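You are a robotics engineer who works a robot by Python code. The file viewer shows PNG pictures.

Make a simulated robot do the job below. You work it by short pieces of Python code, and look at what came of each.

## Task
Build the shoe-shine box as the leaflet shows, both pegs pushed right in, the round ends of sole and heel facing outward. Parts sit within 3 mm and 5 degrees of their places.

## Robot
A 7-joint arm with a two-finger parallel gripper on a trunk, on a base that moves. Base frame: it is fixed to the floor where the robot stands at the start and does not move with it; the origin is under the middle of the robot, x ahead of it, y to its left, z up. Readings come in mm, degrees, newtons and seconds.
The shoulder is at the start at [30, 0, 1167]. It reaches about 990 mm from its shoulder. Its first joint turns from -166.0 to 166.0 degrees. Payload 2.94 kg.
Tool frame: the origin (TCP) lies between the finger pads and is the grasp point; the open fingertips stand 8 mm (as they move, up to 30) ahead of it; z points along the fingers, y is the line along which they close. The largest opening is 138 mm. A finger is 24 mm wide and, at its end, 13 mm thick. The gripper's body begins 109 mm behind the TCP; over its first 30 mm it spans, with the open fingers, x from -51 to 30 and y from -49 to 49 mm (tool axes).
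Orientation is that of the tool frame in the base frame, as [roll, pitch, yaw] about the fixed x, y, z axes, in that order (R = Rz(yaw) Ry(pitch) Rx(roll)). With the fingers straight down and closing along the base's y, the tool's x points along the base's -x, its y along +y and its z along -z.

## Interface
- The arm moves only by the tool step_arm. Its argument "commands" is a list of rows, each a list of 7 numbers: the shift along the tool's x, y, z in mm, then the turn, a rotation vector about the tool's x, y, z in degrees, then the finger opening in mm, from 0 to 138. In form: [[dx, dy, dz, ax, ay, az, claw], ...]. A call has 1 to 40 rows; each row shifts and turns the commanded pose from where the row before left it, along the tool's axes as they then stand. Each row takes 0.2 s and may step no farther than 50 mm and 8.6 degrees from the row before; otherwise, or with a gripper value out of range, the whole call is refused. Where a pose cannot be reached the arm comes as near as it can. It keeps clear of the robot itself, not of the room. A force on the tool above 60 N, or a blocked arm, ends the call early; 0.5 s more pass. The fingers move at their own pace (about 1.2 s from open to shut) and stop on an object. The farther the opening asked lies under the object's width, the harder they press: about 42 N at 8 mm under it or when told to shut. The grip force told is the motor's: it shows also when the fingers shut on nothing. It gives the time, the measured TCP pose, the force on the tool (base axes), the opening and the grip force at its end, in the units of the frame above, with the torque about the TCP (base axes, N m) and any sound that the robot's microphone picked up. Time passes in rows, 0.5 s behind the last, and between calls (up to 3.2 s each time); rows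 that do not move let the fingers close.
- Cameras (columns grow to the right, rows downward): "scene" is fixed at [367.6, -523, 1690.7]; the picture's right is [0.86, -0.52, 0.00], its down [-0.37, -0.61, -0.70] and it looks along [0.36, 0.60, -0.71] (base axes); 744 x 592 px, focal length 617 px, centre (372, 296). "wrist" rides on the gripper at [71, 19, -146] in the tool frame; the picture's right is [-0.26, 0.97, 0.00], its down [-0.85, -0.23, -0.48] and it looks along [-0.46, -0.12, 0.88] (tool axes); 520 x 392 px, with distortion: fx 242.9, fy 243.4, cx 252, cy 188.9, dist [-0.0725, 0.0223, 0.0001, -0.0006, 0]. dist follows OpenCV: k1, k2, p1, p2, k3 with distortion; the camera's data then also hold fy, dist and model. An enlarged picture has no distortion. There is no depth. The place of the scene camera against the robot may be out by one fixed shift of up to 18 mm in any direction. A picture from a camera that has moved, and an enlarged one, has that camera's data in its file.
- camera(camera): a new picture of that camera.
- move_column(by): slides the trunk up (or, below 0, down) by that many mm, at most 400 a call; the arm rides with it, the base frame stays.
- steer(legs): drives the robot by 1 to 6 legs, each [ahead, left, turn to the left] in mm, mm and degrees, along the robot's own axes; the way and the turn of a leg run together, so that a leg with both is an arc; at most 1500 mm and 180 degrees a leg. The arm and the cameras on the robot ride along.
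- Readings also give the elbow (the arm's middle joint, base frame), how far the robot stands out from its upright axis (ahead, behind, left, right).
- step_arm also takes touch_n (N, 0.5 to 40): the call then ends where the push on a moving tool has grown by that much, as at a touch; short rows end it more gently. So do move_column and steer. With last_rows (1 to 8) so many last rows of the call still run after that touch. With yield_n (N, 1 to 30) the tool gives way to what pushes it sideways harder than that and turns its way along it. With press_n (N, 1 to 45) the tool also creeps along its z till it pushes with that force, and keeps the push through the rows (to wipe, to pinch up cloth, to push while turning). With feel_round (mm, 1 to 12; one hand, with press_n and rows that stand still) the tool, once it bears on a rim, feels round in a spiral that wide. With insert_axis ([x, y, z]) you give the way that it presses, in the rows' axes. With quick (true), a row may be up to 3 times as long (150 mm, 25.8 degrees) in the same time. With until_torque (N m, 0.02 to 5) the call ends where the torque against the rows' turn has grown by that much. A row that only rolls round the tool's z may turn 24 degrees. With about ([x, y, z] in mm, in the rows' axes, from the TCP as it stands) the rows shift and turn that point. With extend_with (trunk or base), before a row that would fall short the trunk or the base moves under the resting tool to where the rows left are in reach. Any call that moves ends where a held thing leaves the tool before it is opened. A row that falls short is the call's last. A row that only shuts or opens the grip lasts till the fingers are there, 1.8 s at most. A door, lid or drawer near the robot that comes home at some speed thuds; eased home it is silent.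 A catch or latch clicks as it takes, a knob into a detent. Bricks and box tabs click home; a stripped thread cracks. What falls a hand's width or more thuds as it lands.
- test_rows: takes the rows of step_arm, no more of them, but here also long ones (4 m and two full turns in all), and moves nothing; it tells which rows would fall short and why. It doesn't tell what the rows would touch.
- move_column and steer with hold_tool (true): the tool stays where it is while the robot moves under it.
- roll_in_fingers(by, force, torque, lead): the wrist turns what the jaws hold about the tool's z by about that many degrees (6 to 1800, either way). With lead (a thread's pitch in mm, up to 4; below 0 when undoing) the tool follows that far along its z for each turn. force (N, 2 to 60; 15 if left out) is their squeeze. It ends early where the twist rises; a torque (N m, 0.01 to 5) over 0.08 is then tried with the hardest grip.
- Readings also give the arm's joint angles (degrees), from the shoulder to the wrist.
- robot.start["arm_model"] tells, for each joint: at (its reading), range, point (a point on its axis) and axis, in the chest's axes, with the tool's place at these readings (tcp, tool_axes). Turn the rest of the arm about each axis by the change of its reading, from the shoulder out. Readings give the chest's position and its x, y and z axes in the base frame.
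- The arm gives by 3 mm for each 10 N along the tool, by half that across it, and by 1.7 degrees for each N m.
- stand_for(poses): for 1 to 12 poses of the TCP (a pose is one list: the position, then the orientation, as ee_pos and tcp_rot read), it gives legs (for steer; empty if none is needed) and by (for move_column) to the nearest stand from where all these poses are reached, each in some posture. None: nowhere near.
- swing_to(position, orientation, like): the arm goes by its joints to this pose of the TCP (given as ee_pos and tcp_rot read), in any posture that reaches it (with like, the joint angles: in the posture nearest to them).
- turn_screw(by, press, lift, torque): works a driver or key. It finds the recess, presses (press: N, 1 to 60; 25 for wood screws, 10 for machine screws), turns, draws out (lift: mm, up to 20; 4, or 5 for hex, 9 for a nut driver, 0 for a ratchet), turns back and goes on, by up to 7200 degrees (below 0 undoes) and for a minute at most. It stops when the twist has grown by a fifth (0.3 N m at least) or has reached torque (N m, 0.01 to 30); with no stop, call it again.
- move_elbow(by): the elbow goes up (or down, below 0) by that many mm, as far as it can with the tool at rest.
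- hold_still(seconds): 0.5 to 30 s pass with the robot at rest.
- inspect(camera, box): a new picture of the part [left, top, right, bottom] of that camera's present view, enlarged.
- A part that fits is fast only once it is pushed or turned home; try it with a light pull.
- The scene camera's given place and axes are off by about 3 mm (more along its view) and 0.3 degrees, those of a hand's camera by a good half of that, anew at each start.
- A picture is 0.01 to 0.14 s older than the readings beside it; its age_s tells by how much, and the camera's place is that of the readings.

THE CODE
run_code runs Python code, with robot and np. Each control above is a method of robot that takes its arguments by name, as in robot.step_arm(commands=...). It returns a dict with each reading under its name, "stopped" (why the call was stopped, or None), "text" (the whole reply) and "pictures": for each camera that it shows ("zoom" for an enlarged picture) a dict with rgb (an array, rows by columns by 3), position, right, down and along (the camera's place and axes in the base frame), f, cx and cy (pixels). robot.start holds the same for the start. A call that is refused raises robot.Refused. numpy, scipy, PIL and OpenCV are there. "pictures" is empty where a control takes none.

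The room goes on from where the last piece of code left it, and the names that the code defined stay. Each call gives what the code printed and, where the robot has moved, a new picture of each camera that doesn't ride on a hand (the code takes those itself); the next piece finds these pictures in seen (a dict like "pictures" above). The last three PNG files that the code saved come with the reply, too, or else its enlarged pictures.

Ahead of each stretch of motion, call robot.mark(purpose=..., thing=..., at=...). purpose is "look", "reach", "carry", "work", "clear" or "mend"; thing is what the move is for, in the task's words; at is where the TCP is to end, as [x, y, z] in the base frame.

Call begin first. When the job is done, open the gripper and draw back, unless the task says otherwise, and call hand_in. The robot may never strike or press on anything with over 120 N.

Request:
begin()

```text
The code runs in /workdir/runs/start0.
time_s: 0.0
ee_pos: [373.1, -280.1, 1113.5]
tcp_rot: [-180.0, 0.1, -180.0]
contact_force: [1.6, 0.0, -0.3]
torque: [-0.01, -0.01, 0.02]
finger_gap: 138.2
grip_force: 0.1
joint angles: [47.3, 13.0, 9.4, 103.5, -2.4, 63.7, -37.1]
elbow: [110.0, -79.1, 1509.2]
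trunk travel left (down, up): [-387.0, 67.0]
robot x, y, heading: [0.7, -0.5, -0.2]
stands out: [424.0, 283.0, 283.0, 373.0]
chest position: [-0.8, -0.1, 1165.6]
chest axes: [[1.0, 0.0, 0.0], [0.0, 1.0, 0.0], [0.0, 0.0, 1.0]]
at 0 s; pictures: scene
```

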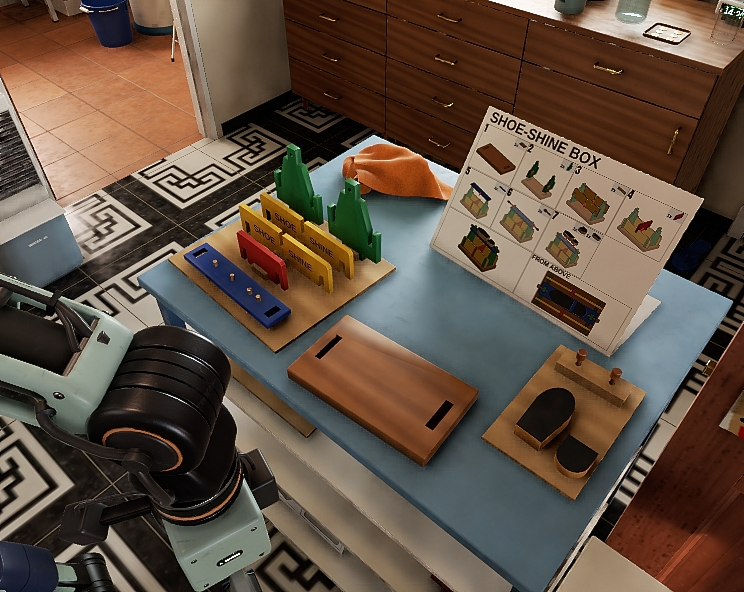

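```python
from PIL import Image
import cv2
print(robot.start.keys())
print(robot.start['arm_model'])
def zoom(cam, box, name):
    r = robot.inspect(camera=cam, box=box)
    p = r['pictures']['zoom']
    Image.fromarray(p['rgb']).save(name)
    print(name, p['rgb'].shape, {k:v for k,v in p.items() if k!='rgb'})
    return p
z1=zoom('scene',[425,95,715,365],'leaf.png')
z2=zoom('scene',[160,130,410,360],'parts.png')
z3=zoom('scene',[470,330,660,510],'parts2.png')
```

```text
dict_keys(['stopped', 'text', 'time_s', 'ee_pos', 'tcp_rot', 'contact_force', 'torque', 'finger_gap', 'grip_force', 'joint angles', 'elbow', 'trunk travel left (down, up)', 'robot x, y, heading', 'stands out', 'chest position', 'chest axes', 'pictures', 'arm_model'])
{'at': [47.34, 12.99, 9.41, 103.48, -2.35, 63.72, -37.13], 'range': [[-164.0, 164.0], [-84.0, 118.0], [-147.0, 147.0], [2.0, 147.0], [-164.0, 164.0], [-115.0, 115.0], [-172.0, 172.0]], 'point': [[30.0, 0.0, -140.0], [30.0, 0.0, 0.0], [46.5, -17.9, 105.2], [111.3, -79.9, 343.2], [202.5, -150.8, 324.2], [372.7, -279.6, 218.8], [372.6, -279.6, 148.8]], 'axis': [[0.0, 0.0, -1.0], [0.7354, 0.6776, 0.0], [0.1524, -0.1654, 0.9744], [0.6176, 0.7856, 0.0368], [0.7148, -0.5412, -0.4428], [0.6036, 0.7973, 0.0], [-0.0001, 0.0, -1.0]], 'slides': [False, False, False, False, False, False, False], 'tcp': [372.6, -279.6, -53.2], 'tool_axes': [[-1.0, 0.0001, 0.0001], [0.0001, 1.0, 0.0], [-0.0001, 0.0, -1.0]]}
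leaf.png (592, 744, 3) {'position': array([ 367.6, -523. , 1690.7]), 'right': array([ 0.8567, -0.5159,  0.    ]), 'down': array([-0.3661, -0.608 , -0.7045]), 'along': array([ 0.3634,  0.6035, -0.7097]), 'f': 1353.3, 'cx': -62.1, 'cy': 440.7, 'age_s': 0.02}
parts.png (592, 744, 3) {'position': array([ 367.6, -523. , 1690.7]), 'right': array([ 0.8567, -0.5159,  0.    ]), 'down': array([-0.3661, -0.608 , -0.7045]), 'along': array([ 0.3634,  0.6035, -0.7097]), 'f': 1588.7, 'cx': 595.9, 'cy': 427.3, 'age_s': 0.02}
parts2.png (592, 744, 3) {'position': array([ 367.6, -523. , 1690.7]), 'right': array([ 0.8567, -0.5159,  0.    ]), 'down': array([-0.3661, -0.608 , -0.7045]), 'along': array([ 0.3634,  0.6035, -0.7097]), 'f': 2030.0, 'cx': -262.8, 'cy': -111.8, 'age_s': 0.02}
at 0 s; pictures: leaf.png, parts.png, parts2.png
```

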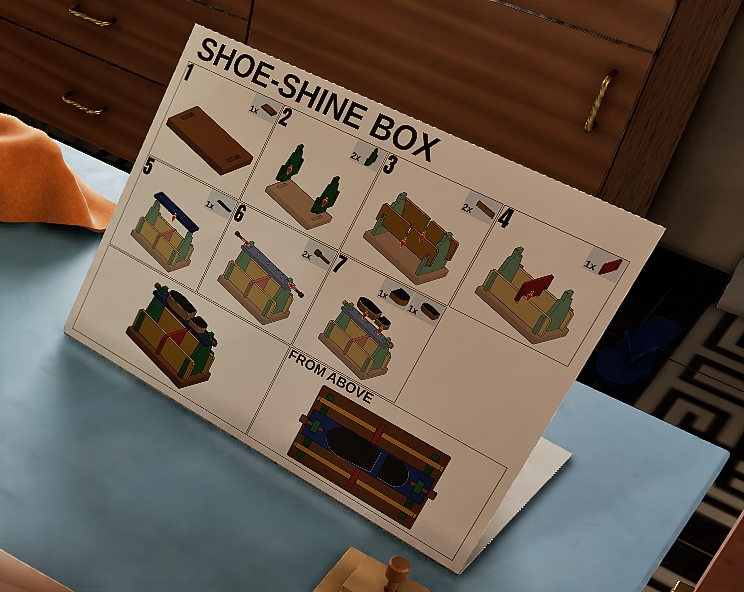

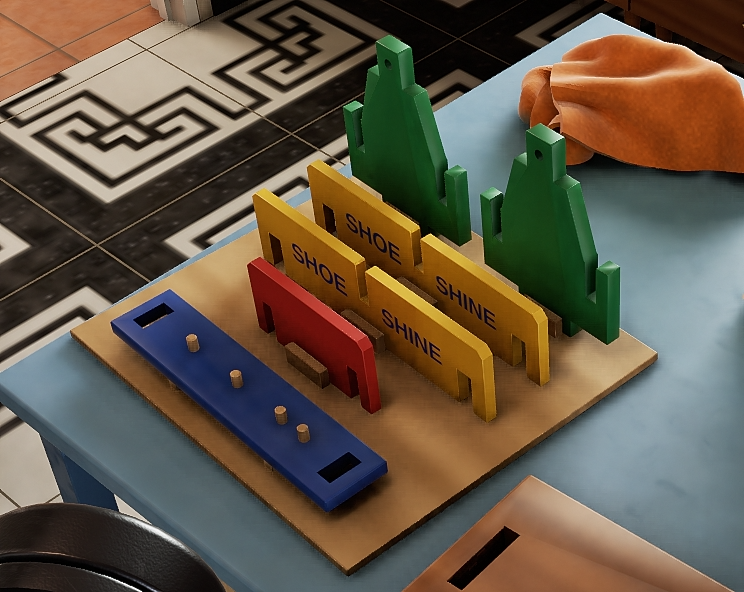

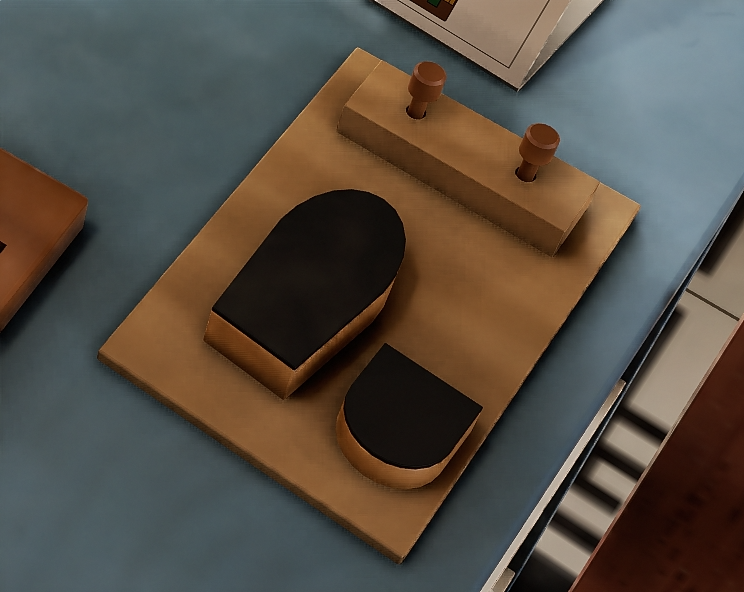

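```python
zoom('scene',[465,115,585,210],'l1.png')
zoom('scene',[560,160,690,265],'l2.png')
zoom('scene',[445,165,565,275],'l3.png')
```

```text
l1.png (592, 744, 3) {'position': array([ 367.6, -523. , 1690.7]), 'right': array([ 0.8567, -0.5159,  0.    ]), 'down': array([-0.3661, -0.608 , -0.7045]), 'along': array([ 0.3634,  0.6035, -0.7097]), 'f': 3826.8, 'cx': -576.6, 'cy': 1123.7, 'age_s': 0.02}
l2.png (592, 744, 3) {'position': array([ 367.6, -523. , 1690.7]), 'right': array([ 0.8567, -0.5159,  0.    ]), 'down': array([-0.3661, -0.608 , -0.7045]), 'along': array([ 0.3634,  0.6035, -0.7097]), 'f': 3480.0, 'cx': -1054.4, 'cy': 766.8, 'age_s': 0.02}
l3.png (592, 744, 3) {'position': array([ 367.6, -523. , 1690.7]), 'right': array([ 0.8567, -0.5159,  0.    ]), 'down': array([-0.3661, -0.608 , -0.7045]), 'along': array([ 0.3634,  0.6035, -0.7097]), 'f': 3321.8, 'cx': -343.8, 'cy': 705.0, 'age_s': 0.02}
at 0 s; pictures: l1.png, l2.png, l3.png
```

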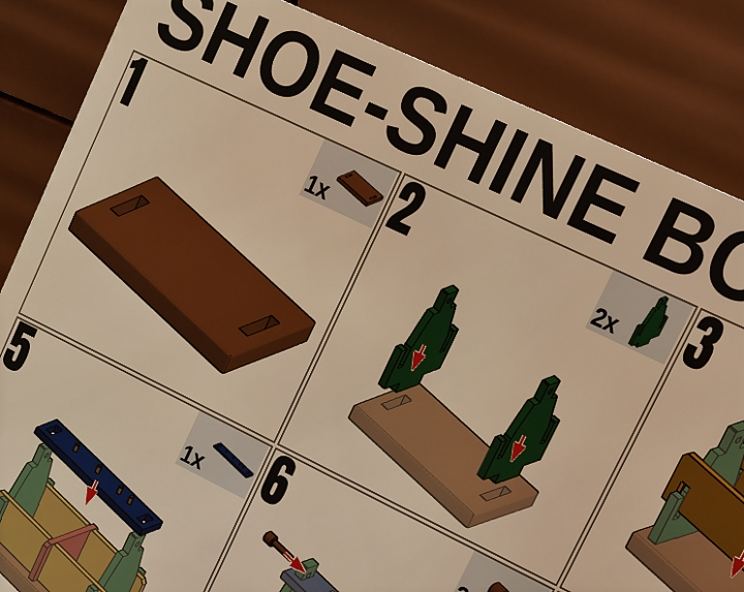

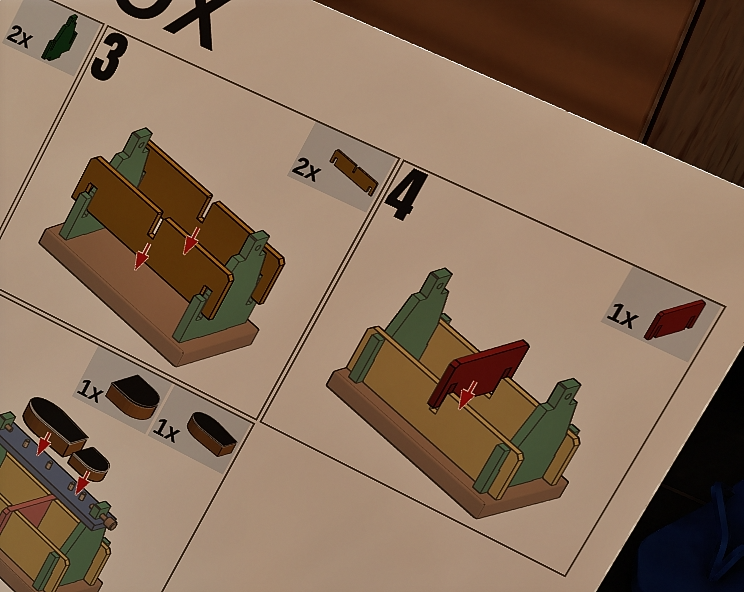

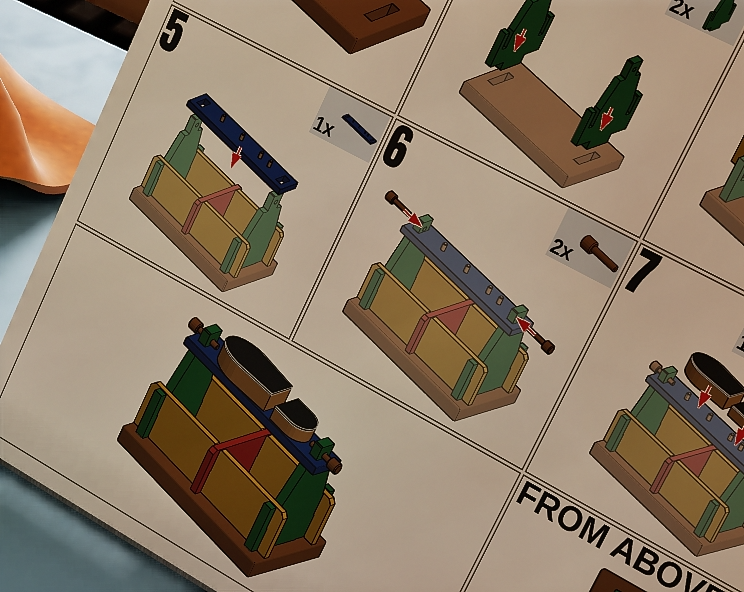

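```python
zoom('scene',[520,205,620,285],'l4.png')
zoom('scene',[515,260,620,345],'l5.png')
r=robot.camera(camera='wrist'); p=r['pictures']['wrist']; Image.fromarray(p['rgb']).save('w.png'); print({k:v for k,v in p.items() if k!='rgb'})
```

```text
l4.png (592, 744, 3) {'position': array([ 367.6, -523. , 1690.7]), 'right': array([ 0.8567, -0.5159,  0.    ]), 'down': array([-0.3661, -0.608 , -0.7045]), 'along': array([ 0.3634,  0.6035, -0.7097]), 'f': 4567.5, 'cx': -1093.2, 'cy': 673.4, 'age_s': 0.02}
l5.png (592, 744, 3) {'position': array([ 367.6, -523. , 1690.7]), 'right': array([ 0.8567, -0.5159,  0.    ]), 'down': array([-0.3661, -0.608 , -0.7045]), 'along': array([ 0.3634,  0.6035, -0.7097]), 'f': 4298.8, 'cx': -989.6, 'cy': 250.7, 'age_s': 0.02}
{'position': array([ 302. , -260.1, 1258.5]), 'right': array([ 0.2623,  0.965 , -0.0011]), 'down': array([ 0.849 , -0.2302,  0.4756]), 'along': array([ 0.4587, -0.1257, -0.8796]), 'f': 242.9, 'cx': 252.0, 'cy': 188.9, 'fy': 243.4, 'dist': array([-0.0725,  0.0223,  0.0001, -0.0006,  0.    ]), 'model': 'radial', 'age_s': 0.027}
at 0 s; pictures: l4.png, l5.png, w.png
```

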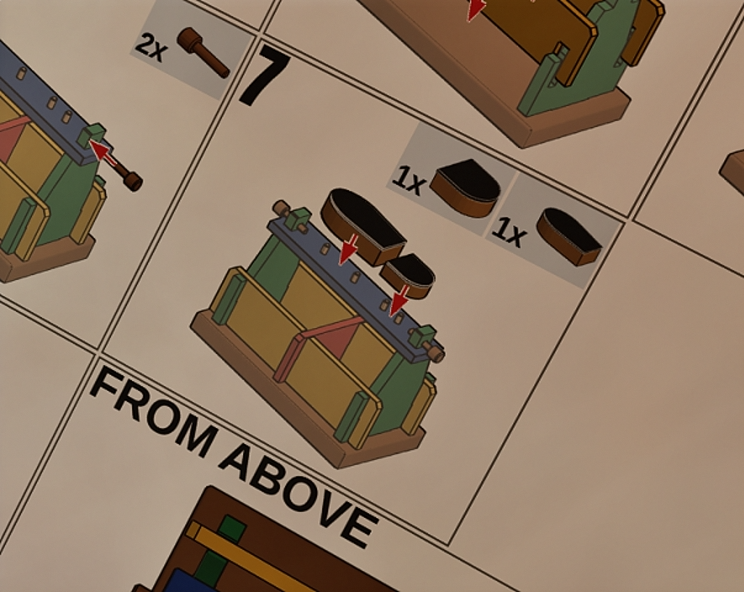

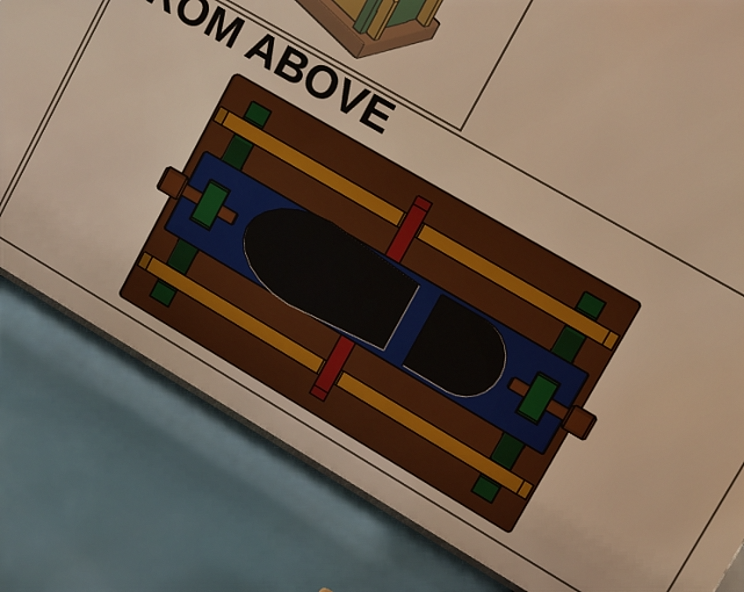

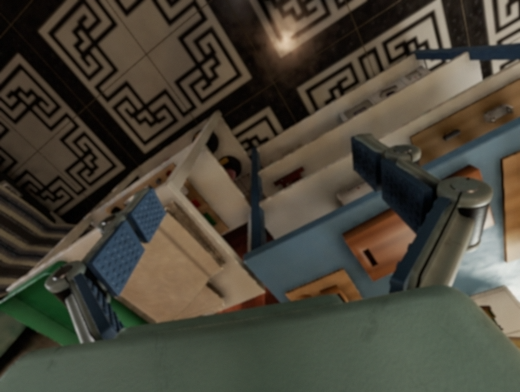

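```python
P={}
def zoom(cam, box, name, show=True):
    r = robot.inspect(camera=cam, box=box)
    p = r['pictures']['zoom']
    P[name]=p
    if show: Image.fromarray(p['rgb']).save(name+'.png')
    return p
def ray(p,u,v):
    if 'dist' in p and p['dist'] is not None:
        K=np.array([[p['f'],0,p['cx']],[0,p.get('fy',p['f']),p['cy']],[0,0,1]])
        x,y=cv2.undistortPoints(np.array([[[u,v]]],float),K,np.array(p['dist']))[0,0]
    else:
        x=(u-p['cx'])/p['f']; y=(v-p['cy'])/p.get('fy',p['f'])
    d=np.array(p['along'])+x*np.array(p['right'])+y*np.array(p['down'])
    return np.array(p['position'],float), d/np.linalg.norm(d)
def onz(p,u,v,z):
    o,d=ray(p,u,v); return o+d*(z-o[2])/d[2]
def tri(*obs):
    A=np.zeros((3,3));b=np.zeros(3)
    rs=[ray(*o) for o in obs]
    for o,d in rs:
        M=np.eye(3)-np.outer(d,d);A+=M;b+=M@o
    X=np.linalg.solve(A,b)
    return X,[round(float(np.linalg.norm(np.cross(X-o,d))),2) for o,d in rs]
def proj(p,X):
    X=np.atleast_2d(X)-p['position']
    z=X@p['along'];x=X@p['right']/z;y=X@p['down']/z
    if 'dist' in p and p['dist'] is not None:
        k1,k2,p1,p2,k3=p['dist'];r2=x*x+y*y;s=1+k1*r2+k2*r2*r2
        x,y=x*s+2*p1*x*y+p2*(r2+2*x*x), y*s+p1*(r2+2*y*y)+2*p2*x*y
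    return np.stack([p['cx']+p['f']*x,p['cy']+p.get('fy',p['f'])*y],1)
np.set_printoptions(precision=2,suppress=True)
p=zoom('wrist',[320,150,520,310],'w0a'); print({k:v for k,v in p.items() if k!='rgb'},p['rgb'].shape)
zoom('wrist',[235,215,375,320],'w0b')
zoom('scene',[275,305,490,475],'s_base')
```

```text
{'position': array([ 302. , -260.1, 1258.5]), 'right': array([ 0.26,  0.96, -0.  ]), 'down': array([ 0.85, -0.23,  0.48]), 'along': array([ 0.46, -0.13, -0.88]), 'f': 560.0, 'cx': -143.3, 'cy': 95.1, 'age_s': 0.027} (392, 520, 3)
at 0 s; pictures: w0a.png, w0b.png, s_base.png
```

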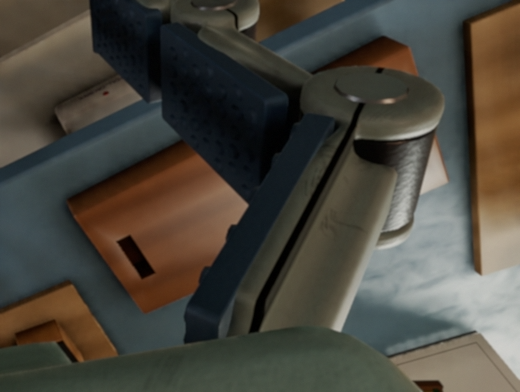

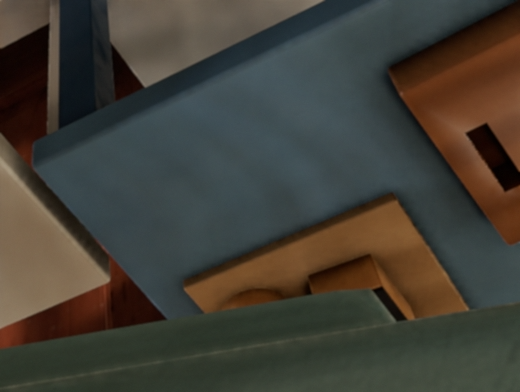

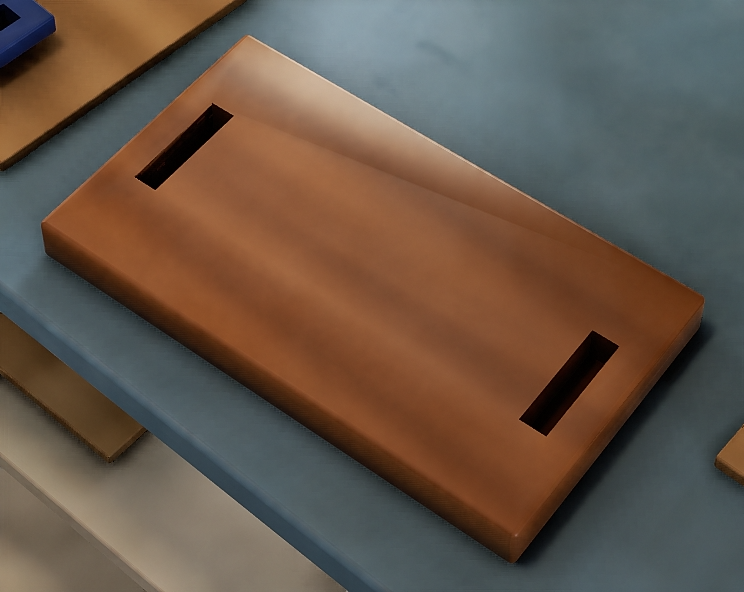

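```python
S=P['s_base'];W=P['w0a']
for a,b in [((546,436),(117,240)),((519,420),(132,234)),((593,330),(155,273)),((619,346),(141,279)),((516,536),(69,204)),((704,298),(146,313)),((248,36),(448,182))]:
    print(tri((S,*a),(W,*b)))
S0=robot.start['pictures']['scene']
print(tri((z3,401,560),(P['w0b'],184,286)), tri((z3,98,353),(P['w0b'],397,198)))
print(tri((z2,347,570),(W,468,20)), tri((z2,657,353),(W,481,275)))
```

```text
(array([ 719.45, -121.89,  864.35]), [1.11, 1.11])
(array([ 713.16, -109.33,  866.38]), [0.71, 0.71])
(array([769.65, -88.63, 867.  ]), [2.06, 2.06])
(array([ 774.94, -101.73,  866.47]), [1.99, 1.99])
(array([ 684.02, -152.89,  846.89]), [5.41, 5.41])
(array([826.98, -98.39, 864.44]), [1.07, 1.07])
(array([725.88, 160.29, 864.49]), [1.24, 1.24])
(array([ 834.29, -315.18,  846.69]), [1.42, 1.42]) (array([ 785.66, -162.89,  846.59]), [0.93, 0.93])
(array([585.52, 172.75, 834.16]), [1.71, 1.71]) (array([884.24, 239.83, 845.01]), [1.62, 1.62])
at 0 s; pictures: none, as the robot has not moved
```

```python
for uv in [(213,103),(234,116),(156,190),(135,177),(593,330),(619,346),(546,436),(519,420),(248,36),(704,298),(516,536),(42,222)]:
    print(uv,onz(S,*uv,865))
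zoom('scene',[235,135,359,234],'s_g1')
zoom('scene',[295,172,419,271],'s_g2')
zoom('scene',[225,185,365,300],'s_y')
```

```text
(213, 103) [687.11 129.68 865.  ]
(234, 116) [692.05 116.42 865.  ]
(156, 190) [635.5   94.11 865.  ]
(135, 177) [630.4  106.83 865.  ]
(593, 330) [771.39 -85.26 865.  ]
(619, 346) [776.45 -98.76 865.  ]
(546, 436) [ 719.62 -120.99  865.  ]
(519, 420) [ 714.   -107.86  865.  ]
(248, 36) [725.59 161.39 865.  ]
(704, 298) [827.1  -97.48 865.  ]
(516, 536) [ 679.78 -155.34  865.  ]
(42, 222) [578.59 105.09 865.  ]
at 0 s; pictures: s_g1.png, s_g2.png, s_y.png
```

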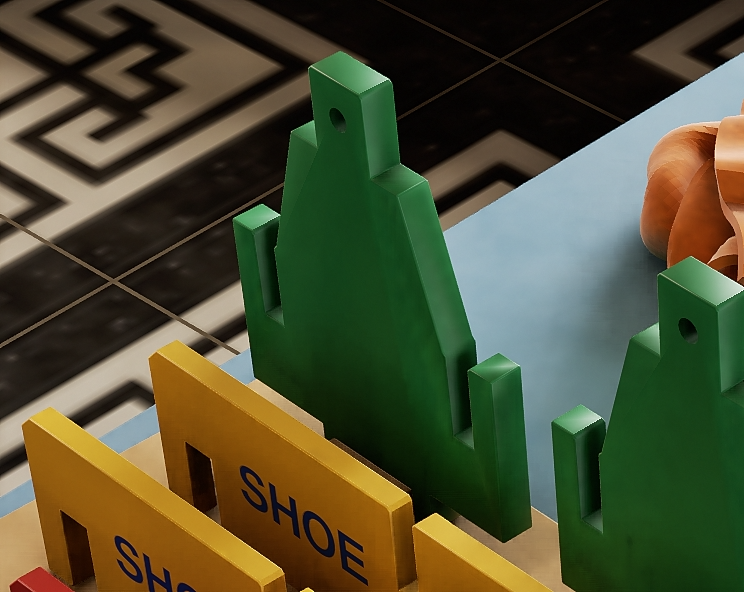

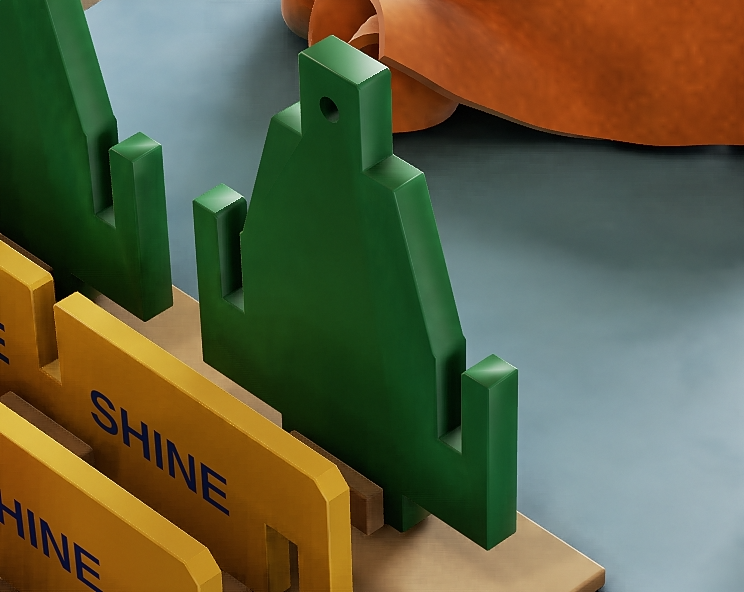

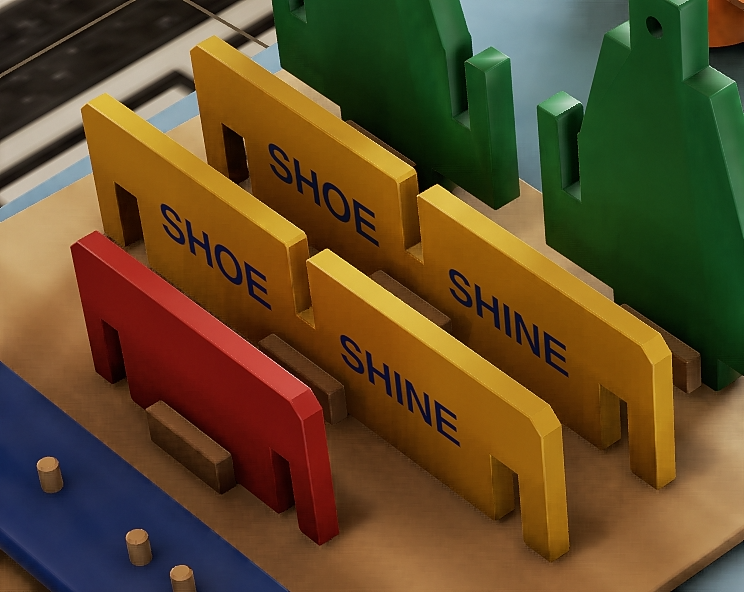

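```python
zt=847
for uv in [(347,570),(657,353),(70,334)]: print('tray',onz(z2,*uv,zt))
for uv in [(401,560),(98,353),(358,47),(639,205)]: print('tray2',onz(z3,*uv,zt))
Y=P['s_y']
for uv in [(556,561),(570,549),(659,490),(674,480),(321,545),(339,533),(96,372),(500,520),(604,449)]: print(uv,onz(Y,*uv,zt))
print('g2 tenon',onz(P['s_g2'],402,533,zt),onz(P['s_g2'],430,515,zt))
zoom('scene',[175,232,305,335],'s_b')
zoom('scene',[495,380,625,485],'s_sole')
zoom('scene',[545,335,645,415],'s_peg')
```

```text
tray [581.86 164.33 847.  ]
tray [883.07 240.09 847.  ]
tray [495.5  499.53 847.  ]
tray2 [ 835.05 -313.97  847.  ]
tray2 [ 785.9  -162.08  847.  ]
tray2 [1025.91  -83.76  847.  ]
tray2 [1074.6  -235.36  847.  ]
(556, 561) [734.15 240.29 847.  ]
(570, 549) [741.71 243.2  847.  ]
(659, 490) [786.35 253.84 847.  ]
(674, 480) [794.05 255.7  847.  ]
(321, 545) [662.26 293.55 847.  ]
(339, 533) [670.88 295.89 847.  ]
(96, 372) [627.6 428.9 847. ]
(500, 520) [726.39 270.69 847.  ]
(604, 449) [779.43 284.92 847.  ]
g2 tenon [833.87 290.84 847.  ] [846.77 293.83 847.  ]
at 0 s; pictures: s_b.png, s_sole.png, s_peg.png
```

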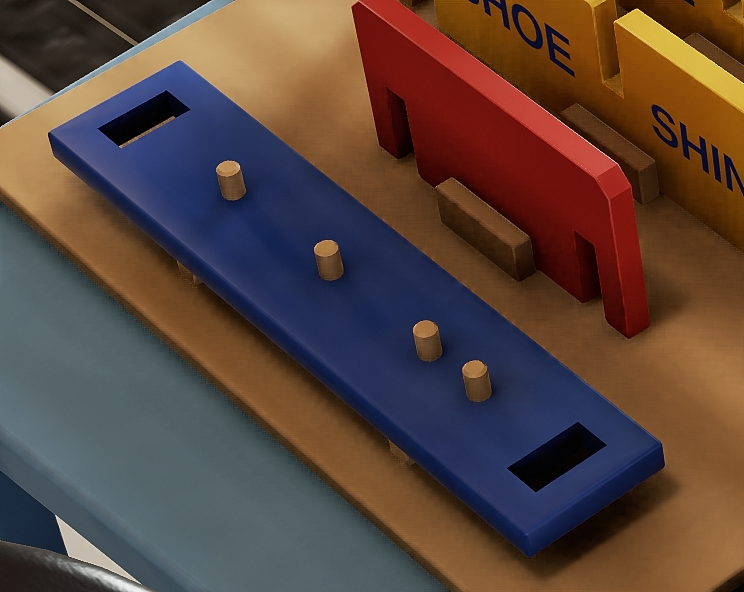

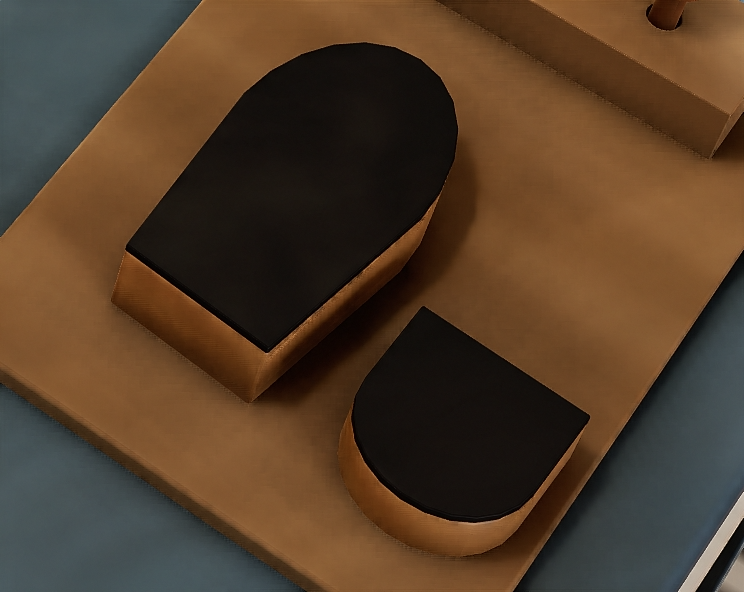

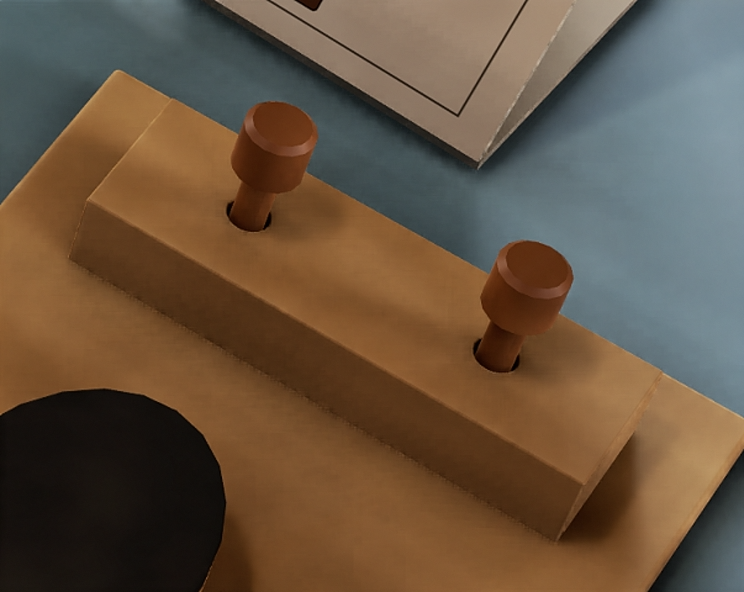

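```python
def Rz(a):
    a=np.radians(a);return np.array([[np.cos(a),-np.sin(a),0],[np.sin(a),np.cos(a),0],[0,0,1]])
def onplane(p,u,v,P0,n):
    o,d=ray(p,u,v);return o+d*((np.array(P0)-o)@n)/(d@n)
RT=Rz(14.3);n=RT[:,0]
def outline(p,P0,pts,lab):
    print(lab)
    for uv in pts: print('  ',uv,RT.T@onplane(p,*uv,P0,n))
g2p=onz(P['s_g2'],402,533,zt)
outline(P['s_g2'],g2p,[(402,533),(487,551),(488,388),(462,373),(461,453),(438,439),(436,358),(393,191),(362,172),(359,85),(299,51),(301,136),(271,119),(241,232),(243,310),(222,297),(216,213),(192,199),(204,361),(329,109)],'g2')
outline(P['s_g1'],g2p,[(504,543),(492,382),(467,369),(398,196),(370,179),(361,94),(308,66),(317,147),(290,133),(233,218),(254,378),(337,120)],'g1')
outline(Y,onz(Y,556,561,zt),[(556,561),(543,437),(531,418),(307,260),(314,329),(297,316),(288,247),(87,104),(80,110),(500,520),(490,454),(519,475),(114,182),(137,198)],'y1')
outline(Y,onz(Y,659,490,zt),[(659,490),(653,366),(642,347),(418,195),(423,264),(405,251),(399,181),(196,46),(189,52),(598,382),(627,402),(221,122),(244,137)],'y2')
outline(Y,onz(Y,321,545,zt),[(321,545),(302,420),(290,402),(77,242),(70,247),(96,372),(281,514),(271,447),(289,461),(102,319),(117,331)],'red')
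```

```text
g2
   (402, 533) [879.87  75.86 847.  ]
   (487, 551) [879.87  35.4  864.54]
   (488, 388) [879.87  35.43 934.67]
   (462, 373) [879.87  47.09 934.09]
   (461, 453) [879.87  47.55 900.06]
   (438, 439) [879.87  58.18 899.68]
   (436, 358) [879.87  58.87 933.5 ]
   (393, 191) [879.87  77.54 990.13]
   (362, 172) [879.87  91.48 990.23]
   (359, 85) [ 879.87   91.91 1023.09]
   (299, 51) [ 879.87  118.86 1022.58]
   (301, 136) [879.87 119.42 989.87]
   (271, 119) [879.87 133.42 989.4 ]
   (241, 232) [879.87 150.97 934.71]
   (243, 310) [879.87 152.07 900.97]
   (222, 297) [879.87 162.64 900.71]
   (216, 213) [879.87 163.2  936.1 ]
   (192, 199) [879.87 175.17 935.61]
   (204, 361) [879.87 174.3  865.8 ]
   (329, 109) [ 879.87  105.88 1007.09]
g1
   (504, 543) [879.87 205.12 865.95]
   (492, 382) [879.87 204.86 936.1 ]
   (467, 369) [879.87 217.84 934.87]
   (398, 196) [879.87 247.06 991.03]
   (370, 179) [879.87 261.53 991.06]
   (361, 94) [ 879.87  261.74 1023.97]
   (308, 66) [ 879.87  289.33 1022.67]
   (317, 147) [879.87 289.39 991.04]
   (290, 133) [879.87 303.98 990.04]
   (233, 218) [879.87 344.58 936.41]
   (254, 378) [879.87 344.79 865.78]
   (337, 120) [ 879.87  276.44 1007.46]
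y1
   (556, 561) [770.75  51.51 847.  ]
   (543, 437) [770.75  54.14 908.66]
   (531, 418) [770.75  60.15 914.11]
   (307, 260) [770.75 186.82 914.27]
   (314, 329) [770.75 188.29 878.69]
   (297, 316) [770.75 198.6  879.13]
   (288, 247) [770.75 198.24 914.07]
   (87, 104) [770.75 325.29 914.92]
   (80, 110) [770.75 331.56 908.61]
   (500, 520) [770.75  82.91 846.98]
   (490, 454) [770.75  85.56 879.58]
   (519, 475) [770.75  69.47 879.5 ]
   (114, 182) [770.75 315.69 880.53]
   (137, 198) [770.75 300.27 880.85]
y2
   (659, 490) [824.68  51.75 847.  ]
   (653, 366) [824.68  52.73 909.83]
   (642, 347) [824.68  58.38 915.68]
   (418, 195) [824.68 184.31 916.64]
   (423, 264) [824.68 185.5  881.23]
   (405, 251) [824.68 196.38 881.59]
   (399, 181) [824.68 195.53 917.32]
   (196, 46) [824.68 323.06 916.79]
   (189, 52) [824.68 328.94 910.79]
   (598, 382) [824.68  83.98 882.27]
   (627, 402) [824.68  67.95 882.2 ]
   (221, 122) [824.68 313.22 883.26]
   (244, 137) [824.68 297.92 883.69]
red
   (321, 545) [714.24 120.87 847.  ]
   (302, 420) [714.24 121.77 910.29]
   (290, 402) [714.24 127.78 915.28]
   (77, 242) [714.24 255.58 916.46]
   (70, 247) [714.24 261.56 910.55]
   (96, 372) [714.24 260.86 846.74]
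   (281, 514) [714.24 144.6  847.1 ]
   (271, 447) [714.24 144.49 882.03]
   (289, 461) [714.24 133.98 881.81]
   (102, 319) [714.24 248.24 882.16]
   (117, 331) [714.24 238.76 881.76]
at 0 s; pictures: none, as the robot has not moved
```

```python
for uv in [(137,276),(300,406),(520,588),(734,301),(374,135),(548,586)]:
    X=onz(S0,*uv,843);print(uv,X,Rz(18).T@X)
def pose(x,y,z,yaw): return [x,y,z,180,0,((yaw+180)%360)-180]
ps=[pose(832.6,320.6,1000,104.3),pose(790.6,485.3,1000,104.3),pose(790.6,485.3,1100,104.3),pose(661,112,1000,201.4),pose(745,-103,1000,201.4),pose(745,-103,1080,201.4),pose(570,350,880,104.3),pose(703,4,930,111.4)]
r=robot.stand_for(poses=ps);print(r['text'])
B=P['s_b']
for z in (865,870,875):
  print(z)
  for uv in [(180,60),(48,133),(528,533),(663,443),(167,91),(190,110),(119,148),(98,128),(579,422),(606,445),(535,492),(508,468)]:
    print('  ',uv,RT.T@onz(B,*uv,z))
zoom('scene',[130,280,560,592],'s_under')
```

```text
(137, 276) [428.16 488.55 843.  ] [558.18 332.33 843.  ]
(300, 406) [568.77  40.59 843.  ] [ 553.47 -137.15  843.  ]
(520, 588) [ 689.15 -366.84  843.  ] [ 542.06 -561.84  843.  ]
(734, 301) [1390.07 -172.28  843.  ] [1268.8 -593.4  843. ]
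(374, 135) [1111.74  702.67  843.  ] [1274.46  324.74  843.  ]
(548, 586) [ 722.47 -383.95  843.  ] [ 568.47 -588.42  843.  ]
legs: [[225.0, 150.0, 0.0]]
by: 0.0
865
   (180, 60) [681.27 331.15 865.  ]
   (48, 133) [625.59 331.04 865.  ]
   (528, 533) [625.37  61.02 865.  ]
   (663, 443) [680.49  60.82 865.  ]
   (167, 91) [668.12 320.16 865.  ]
   (190, 110) [667.92 305.71 865.  ]
   (119, 148) [638.65 306.51 865.  ]
   (98, 128) [639.49 320.75 865.  ]
   (579, 422) [667.42  87.44 865.  ]
   (606, 445) [667.    73.21 865.  ]
   (535, 492) [637.96  73.27 865.  ]
   (508, 468) [638.46  87.66 865.  ]
870
   (180, 60) [678.52 325.53 870.  ]
   (48, 133) [623.17 325.41 870.  ]
   (528, 533) [622.96  57.03 870.  ]
   (663, 443) [677.74  56.84 870.  ]
   (167, 91) [665.45 314.61 870.  ]
   (190, 110) [665.25 300.24 870.  ]
   (119, 148) [636.16 301.03 870.  ]
   (98, 128) [636.99 315.19 870.  ]
   (579, 422) [664.75  83.29 870.  ]
   (606, 445) [664.34  69.15 870.  ]
   (535, 492) [635.47  69.21 870.  ]
   (508, 468) [635.97  83.51 870.  ]
875
   (180, 60) [675.77 319.91 875.  ]
   (48, 133) [620.76 319.79 875.  ]
   (528, 533) [620.55  53.04 875.  ]
   (663, 443) [675.    52.85 875.  ]
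   (167, 91) [662.78 309.05 875.  ]
   (190, 110) [662.58 294.77 875.  ]
   (119, 148) [633.67 295.56 875.  ]
   (98, 128) [634.49 309.63 875.  ]
   (579, 422) [662.08  79.14 875.  ]
   (606, 445) [661.68  65.09 875.  ]
   (535, 492) [632.98  65.15 875.  ]
   (508, 468) [633.48  79.36 875.  ]
at 0 s; pictures: scene, s_under.png
```

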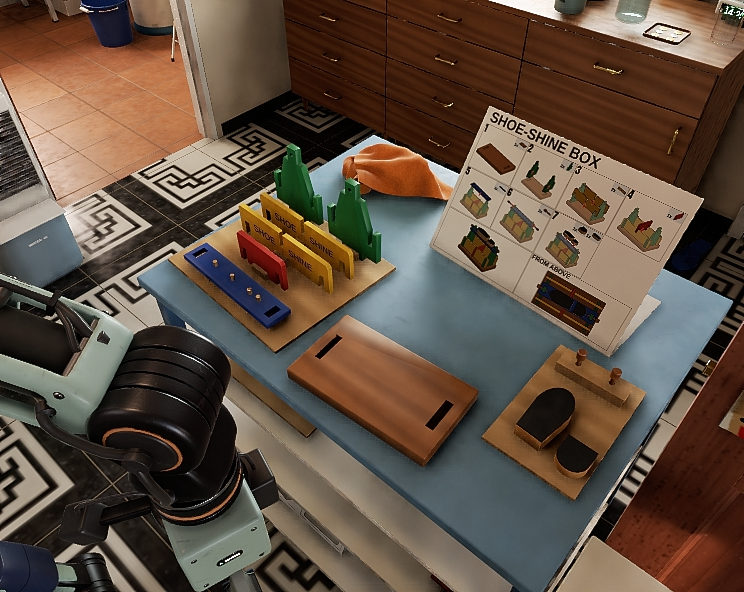

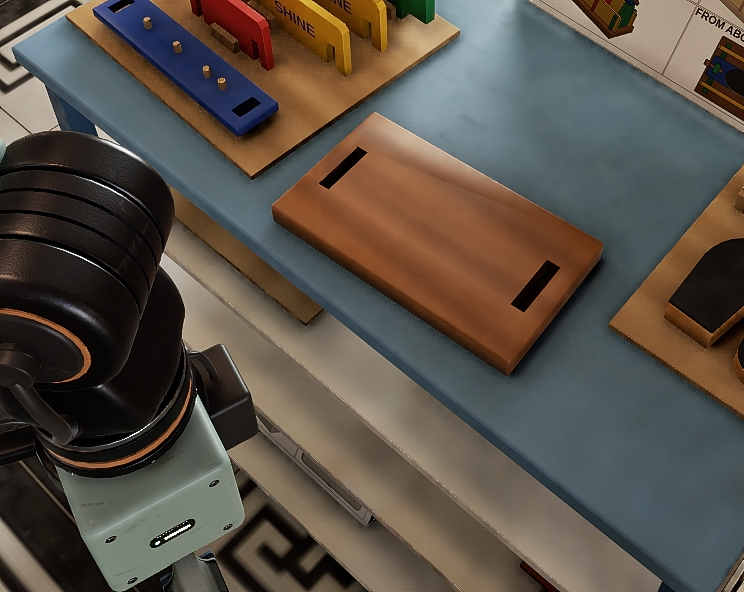

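```python
th=18.2
d=Rz(-th/2).T.T@np.array([186,166,0])/np.sinc(np.radians(th/2)/np.pi)
print(d)
robot.mark(purpose='reach',thing='first green end',at=[832.6,320.6,1005])
r=robot.steer(legs=[[float(d[0]),float(d[1]),th]]);print(r['text'])
last=r
def wcam(name,show=True):
    r=robot.camera(camera='wrist');p=r['pictures']['wrist'];P[name]=p
    if show: Image.fromarray(p['rgb']).resize((1040,784),Image.LANCZOS).save(name+'.png')
    return r
r=wcam('w1');print(r['text'])
```

```text
[210.8  135.06   0.  ]
time_s: 2.1
ee_pos: [624.4, 13.0, 1113.4]
tcp_rot: [179.9, 0.1, -162.0]
contact_force: [-0.1, -0.5, -0.5]
torque: [0.04, -0.03, 0.01]
finger_gap: 138.2
grip_force: 0.2
joint angles: [47.3, 13.0, 9.4, 103.5, -2.4, 63.7, -37.1]
elbow: [311.3, 121.6, 1511.1]
trunk travel left (down, up): [-387.0, 67.0]
robot x, y, heading: [185.6, 160.6, 17.9]
stands out: [424.0, 283.0, 283.0, 373.0]
chest position: [183.5, 162.8, 1167.0]
chest axes: [[0.951, 0.3093, -0.0001], [-0.3093, 0.951, -0.0001], [0.0001, 0.0002, 1.0]]
taken
at 2 s; pictures: scene, w1.png
```

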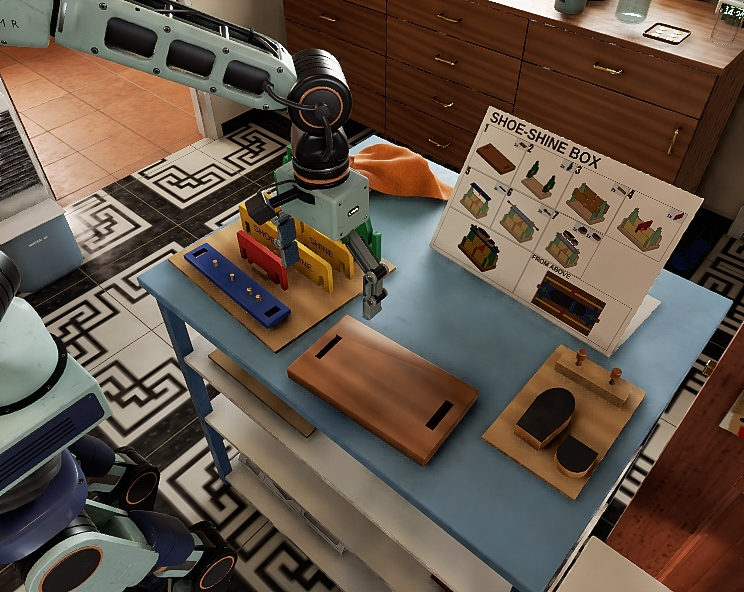

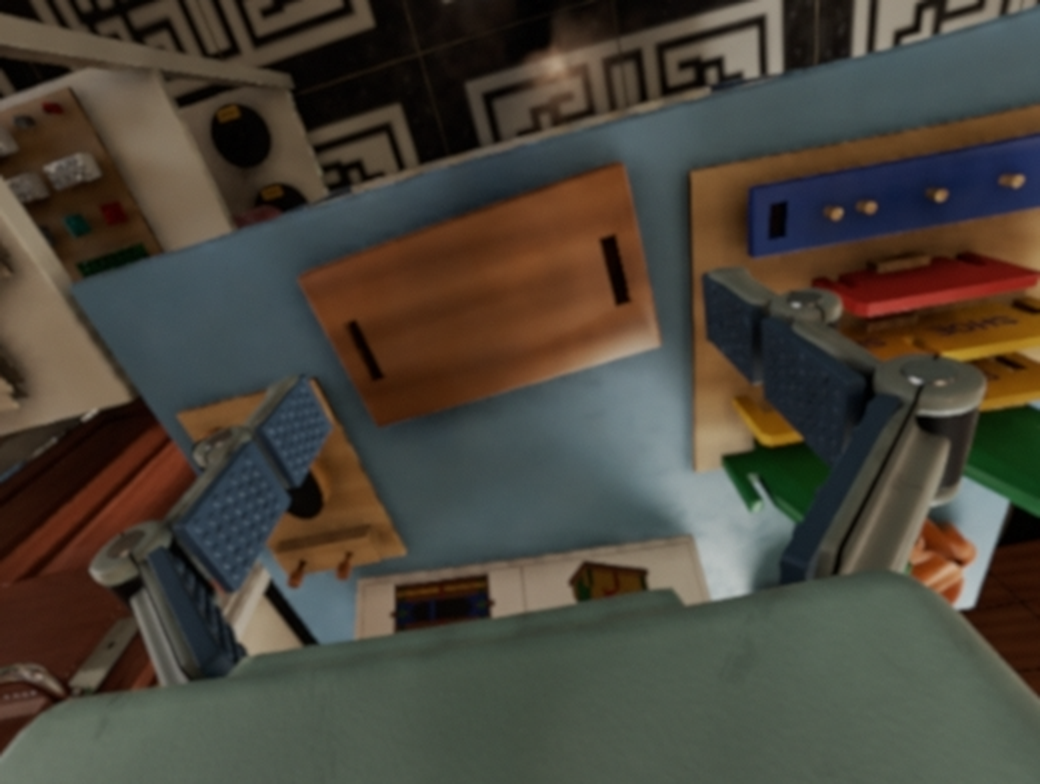

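```python
def zoom(cam, box, name, show=True):
    r = robot.inspect(camera=cam, box=[float(b) for b in box])
    p = dict(r['pictures']['zoom'])
    if cam=='wrist':
        p['rgb']=cv2.resize(p['rgb'],None,fx=2,fy=2,interpolation=cv2.INTER_CUBIC)
        p['f']*=2;p['cx']*=2;p['cy']*=2
    P[name]=p
    if show: Image.fromarray(p['rgb']).save(name+'.png')
    return p
zoom('wrist',[125,128,245,218],'w1R')
zoom('wrist',[255,75,395,180],'w1L')
zoom('wrist',[365,55,520,172],'w1B')
for k in ['w1','w1R','w1L','w1B']: print({a:b for a,b in P[k].items() if a!='rgb'})
```

```text
{'position': array([ 550.4,    9.1, 1257.5]), 'right': array([-0.05,  1.  , -0.  ]), 'down': array([0.88, 0.04, 0.48]), 'along': array([ 0.47,  0.02, -0.88]), 'f': 242.9, 'cx': 252.0, 'cy': 188.9, 'fy': 243.4, 'dist': array([-0.07,  0.02,  0.  , -0.  ,  0.  ]), 'model': 'radial', 'age_s': 0.039}
{'position': array([ 550.4,    9.1, 1257.5]), 'right': array([-0.05,  1.  , -0.  ]), 'down': array([0.88, 0.04, 0.48]), 'along': array([ 0.47,  0.02, -0.88]), 'f': 2057.4, 'cx': 1099.2, 'cy': 529.4, 'age_s': 0.039}
{'position': array([ 550.4,    9.1, 1257.5]), 'right': array([-0.05,  1.  , -0.  ]), 'down': array([0.88, 0.04, 0.48]), 'along': array([ 0.47,  0.02, -0.88]), 'f': 1736.0, 'cx': -21.8, 'cy': 844.8, 'age_s': 0.039}
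{'position': array([ 550.4,    9.1, 1257.5]), 'right': array([-0.05,  1.  , -0.  ]), 'down': array([0.88, 0.04, 0.48]), 'along': array([ 0.47,  0.02, -0.88]), 'f': 1481.2, 'cx': -700.8, 'cy': 877.2, 'age_s': 0.039}
at 2 s; pictures: w1R.png, w1L.png, w1B.png
```

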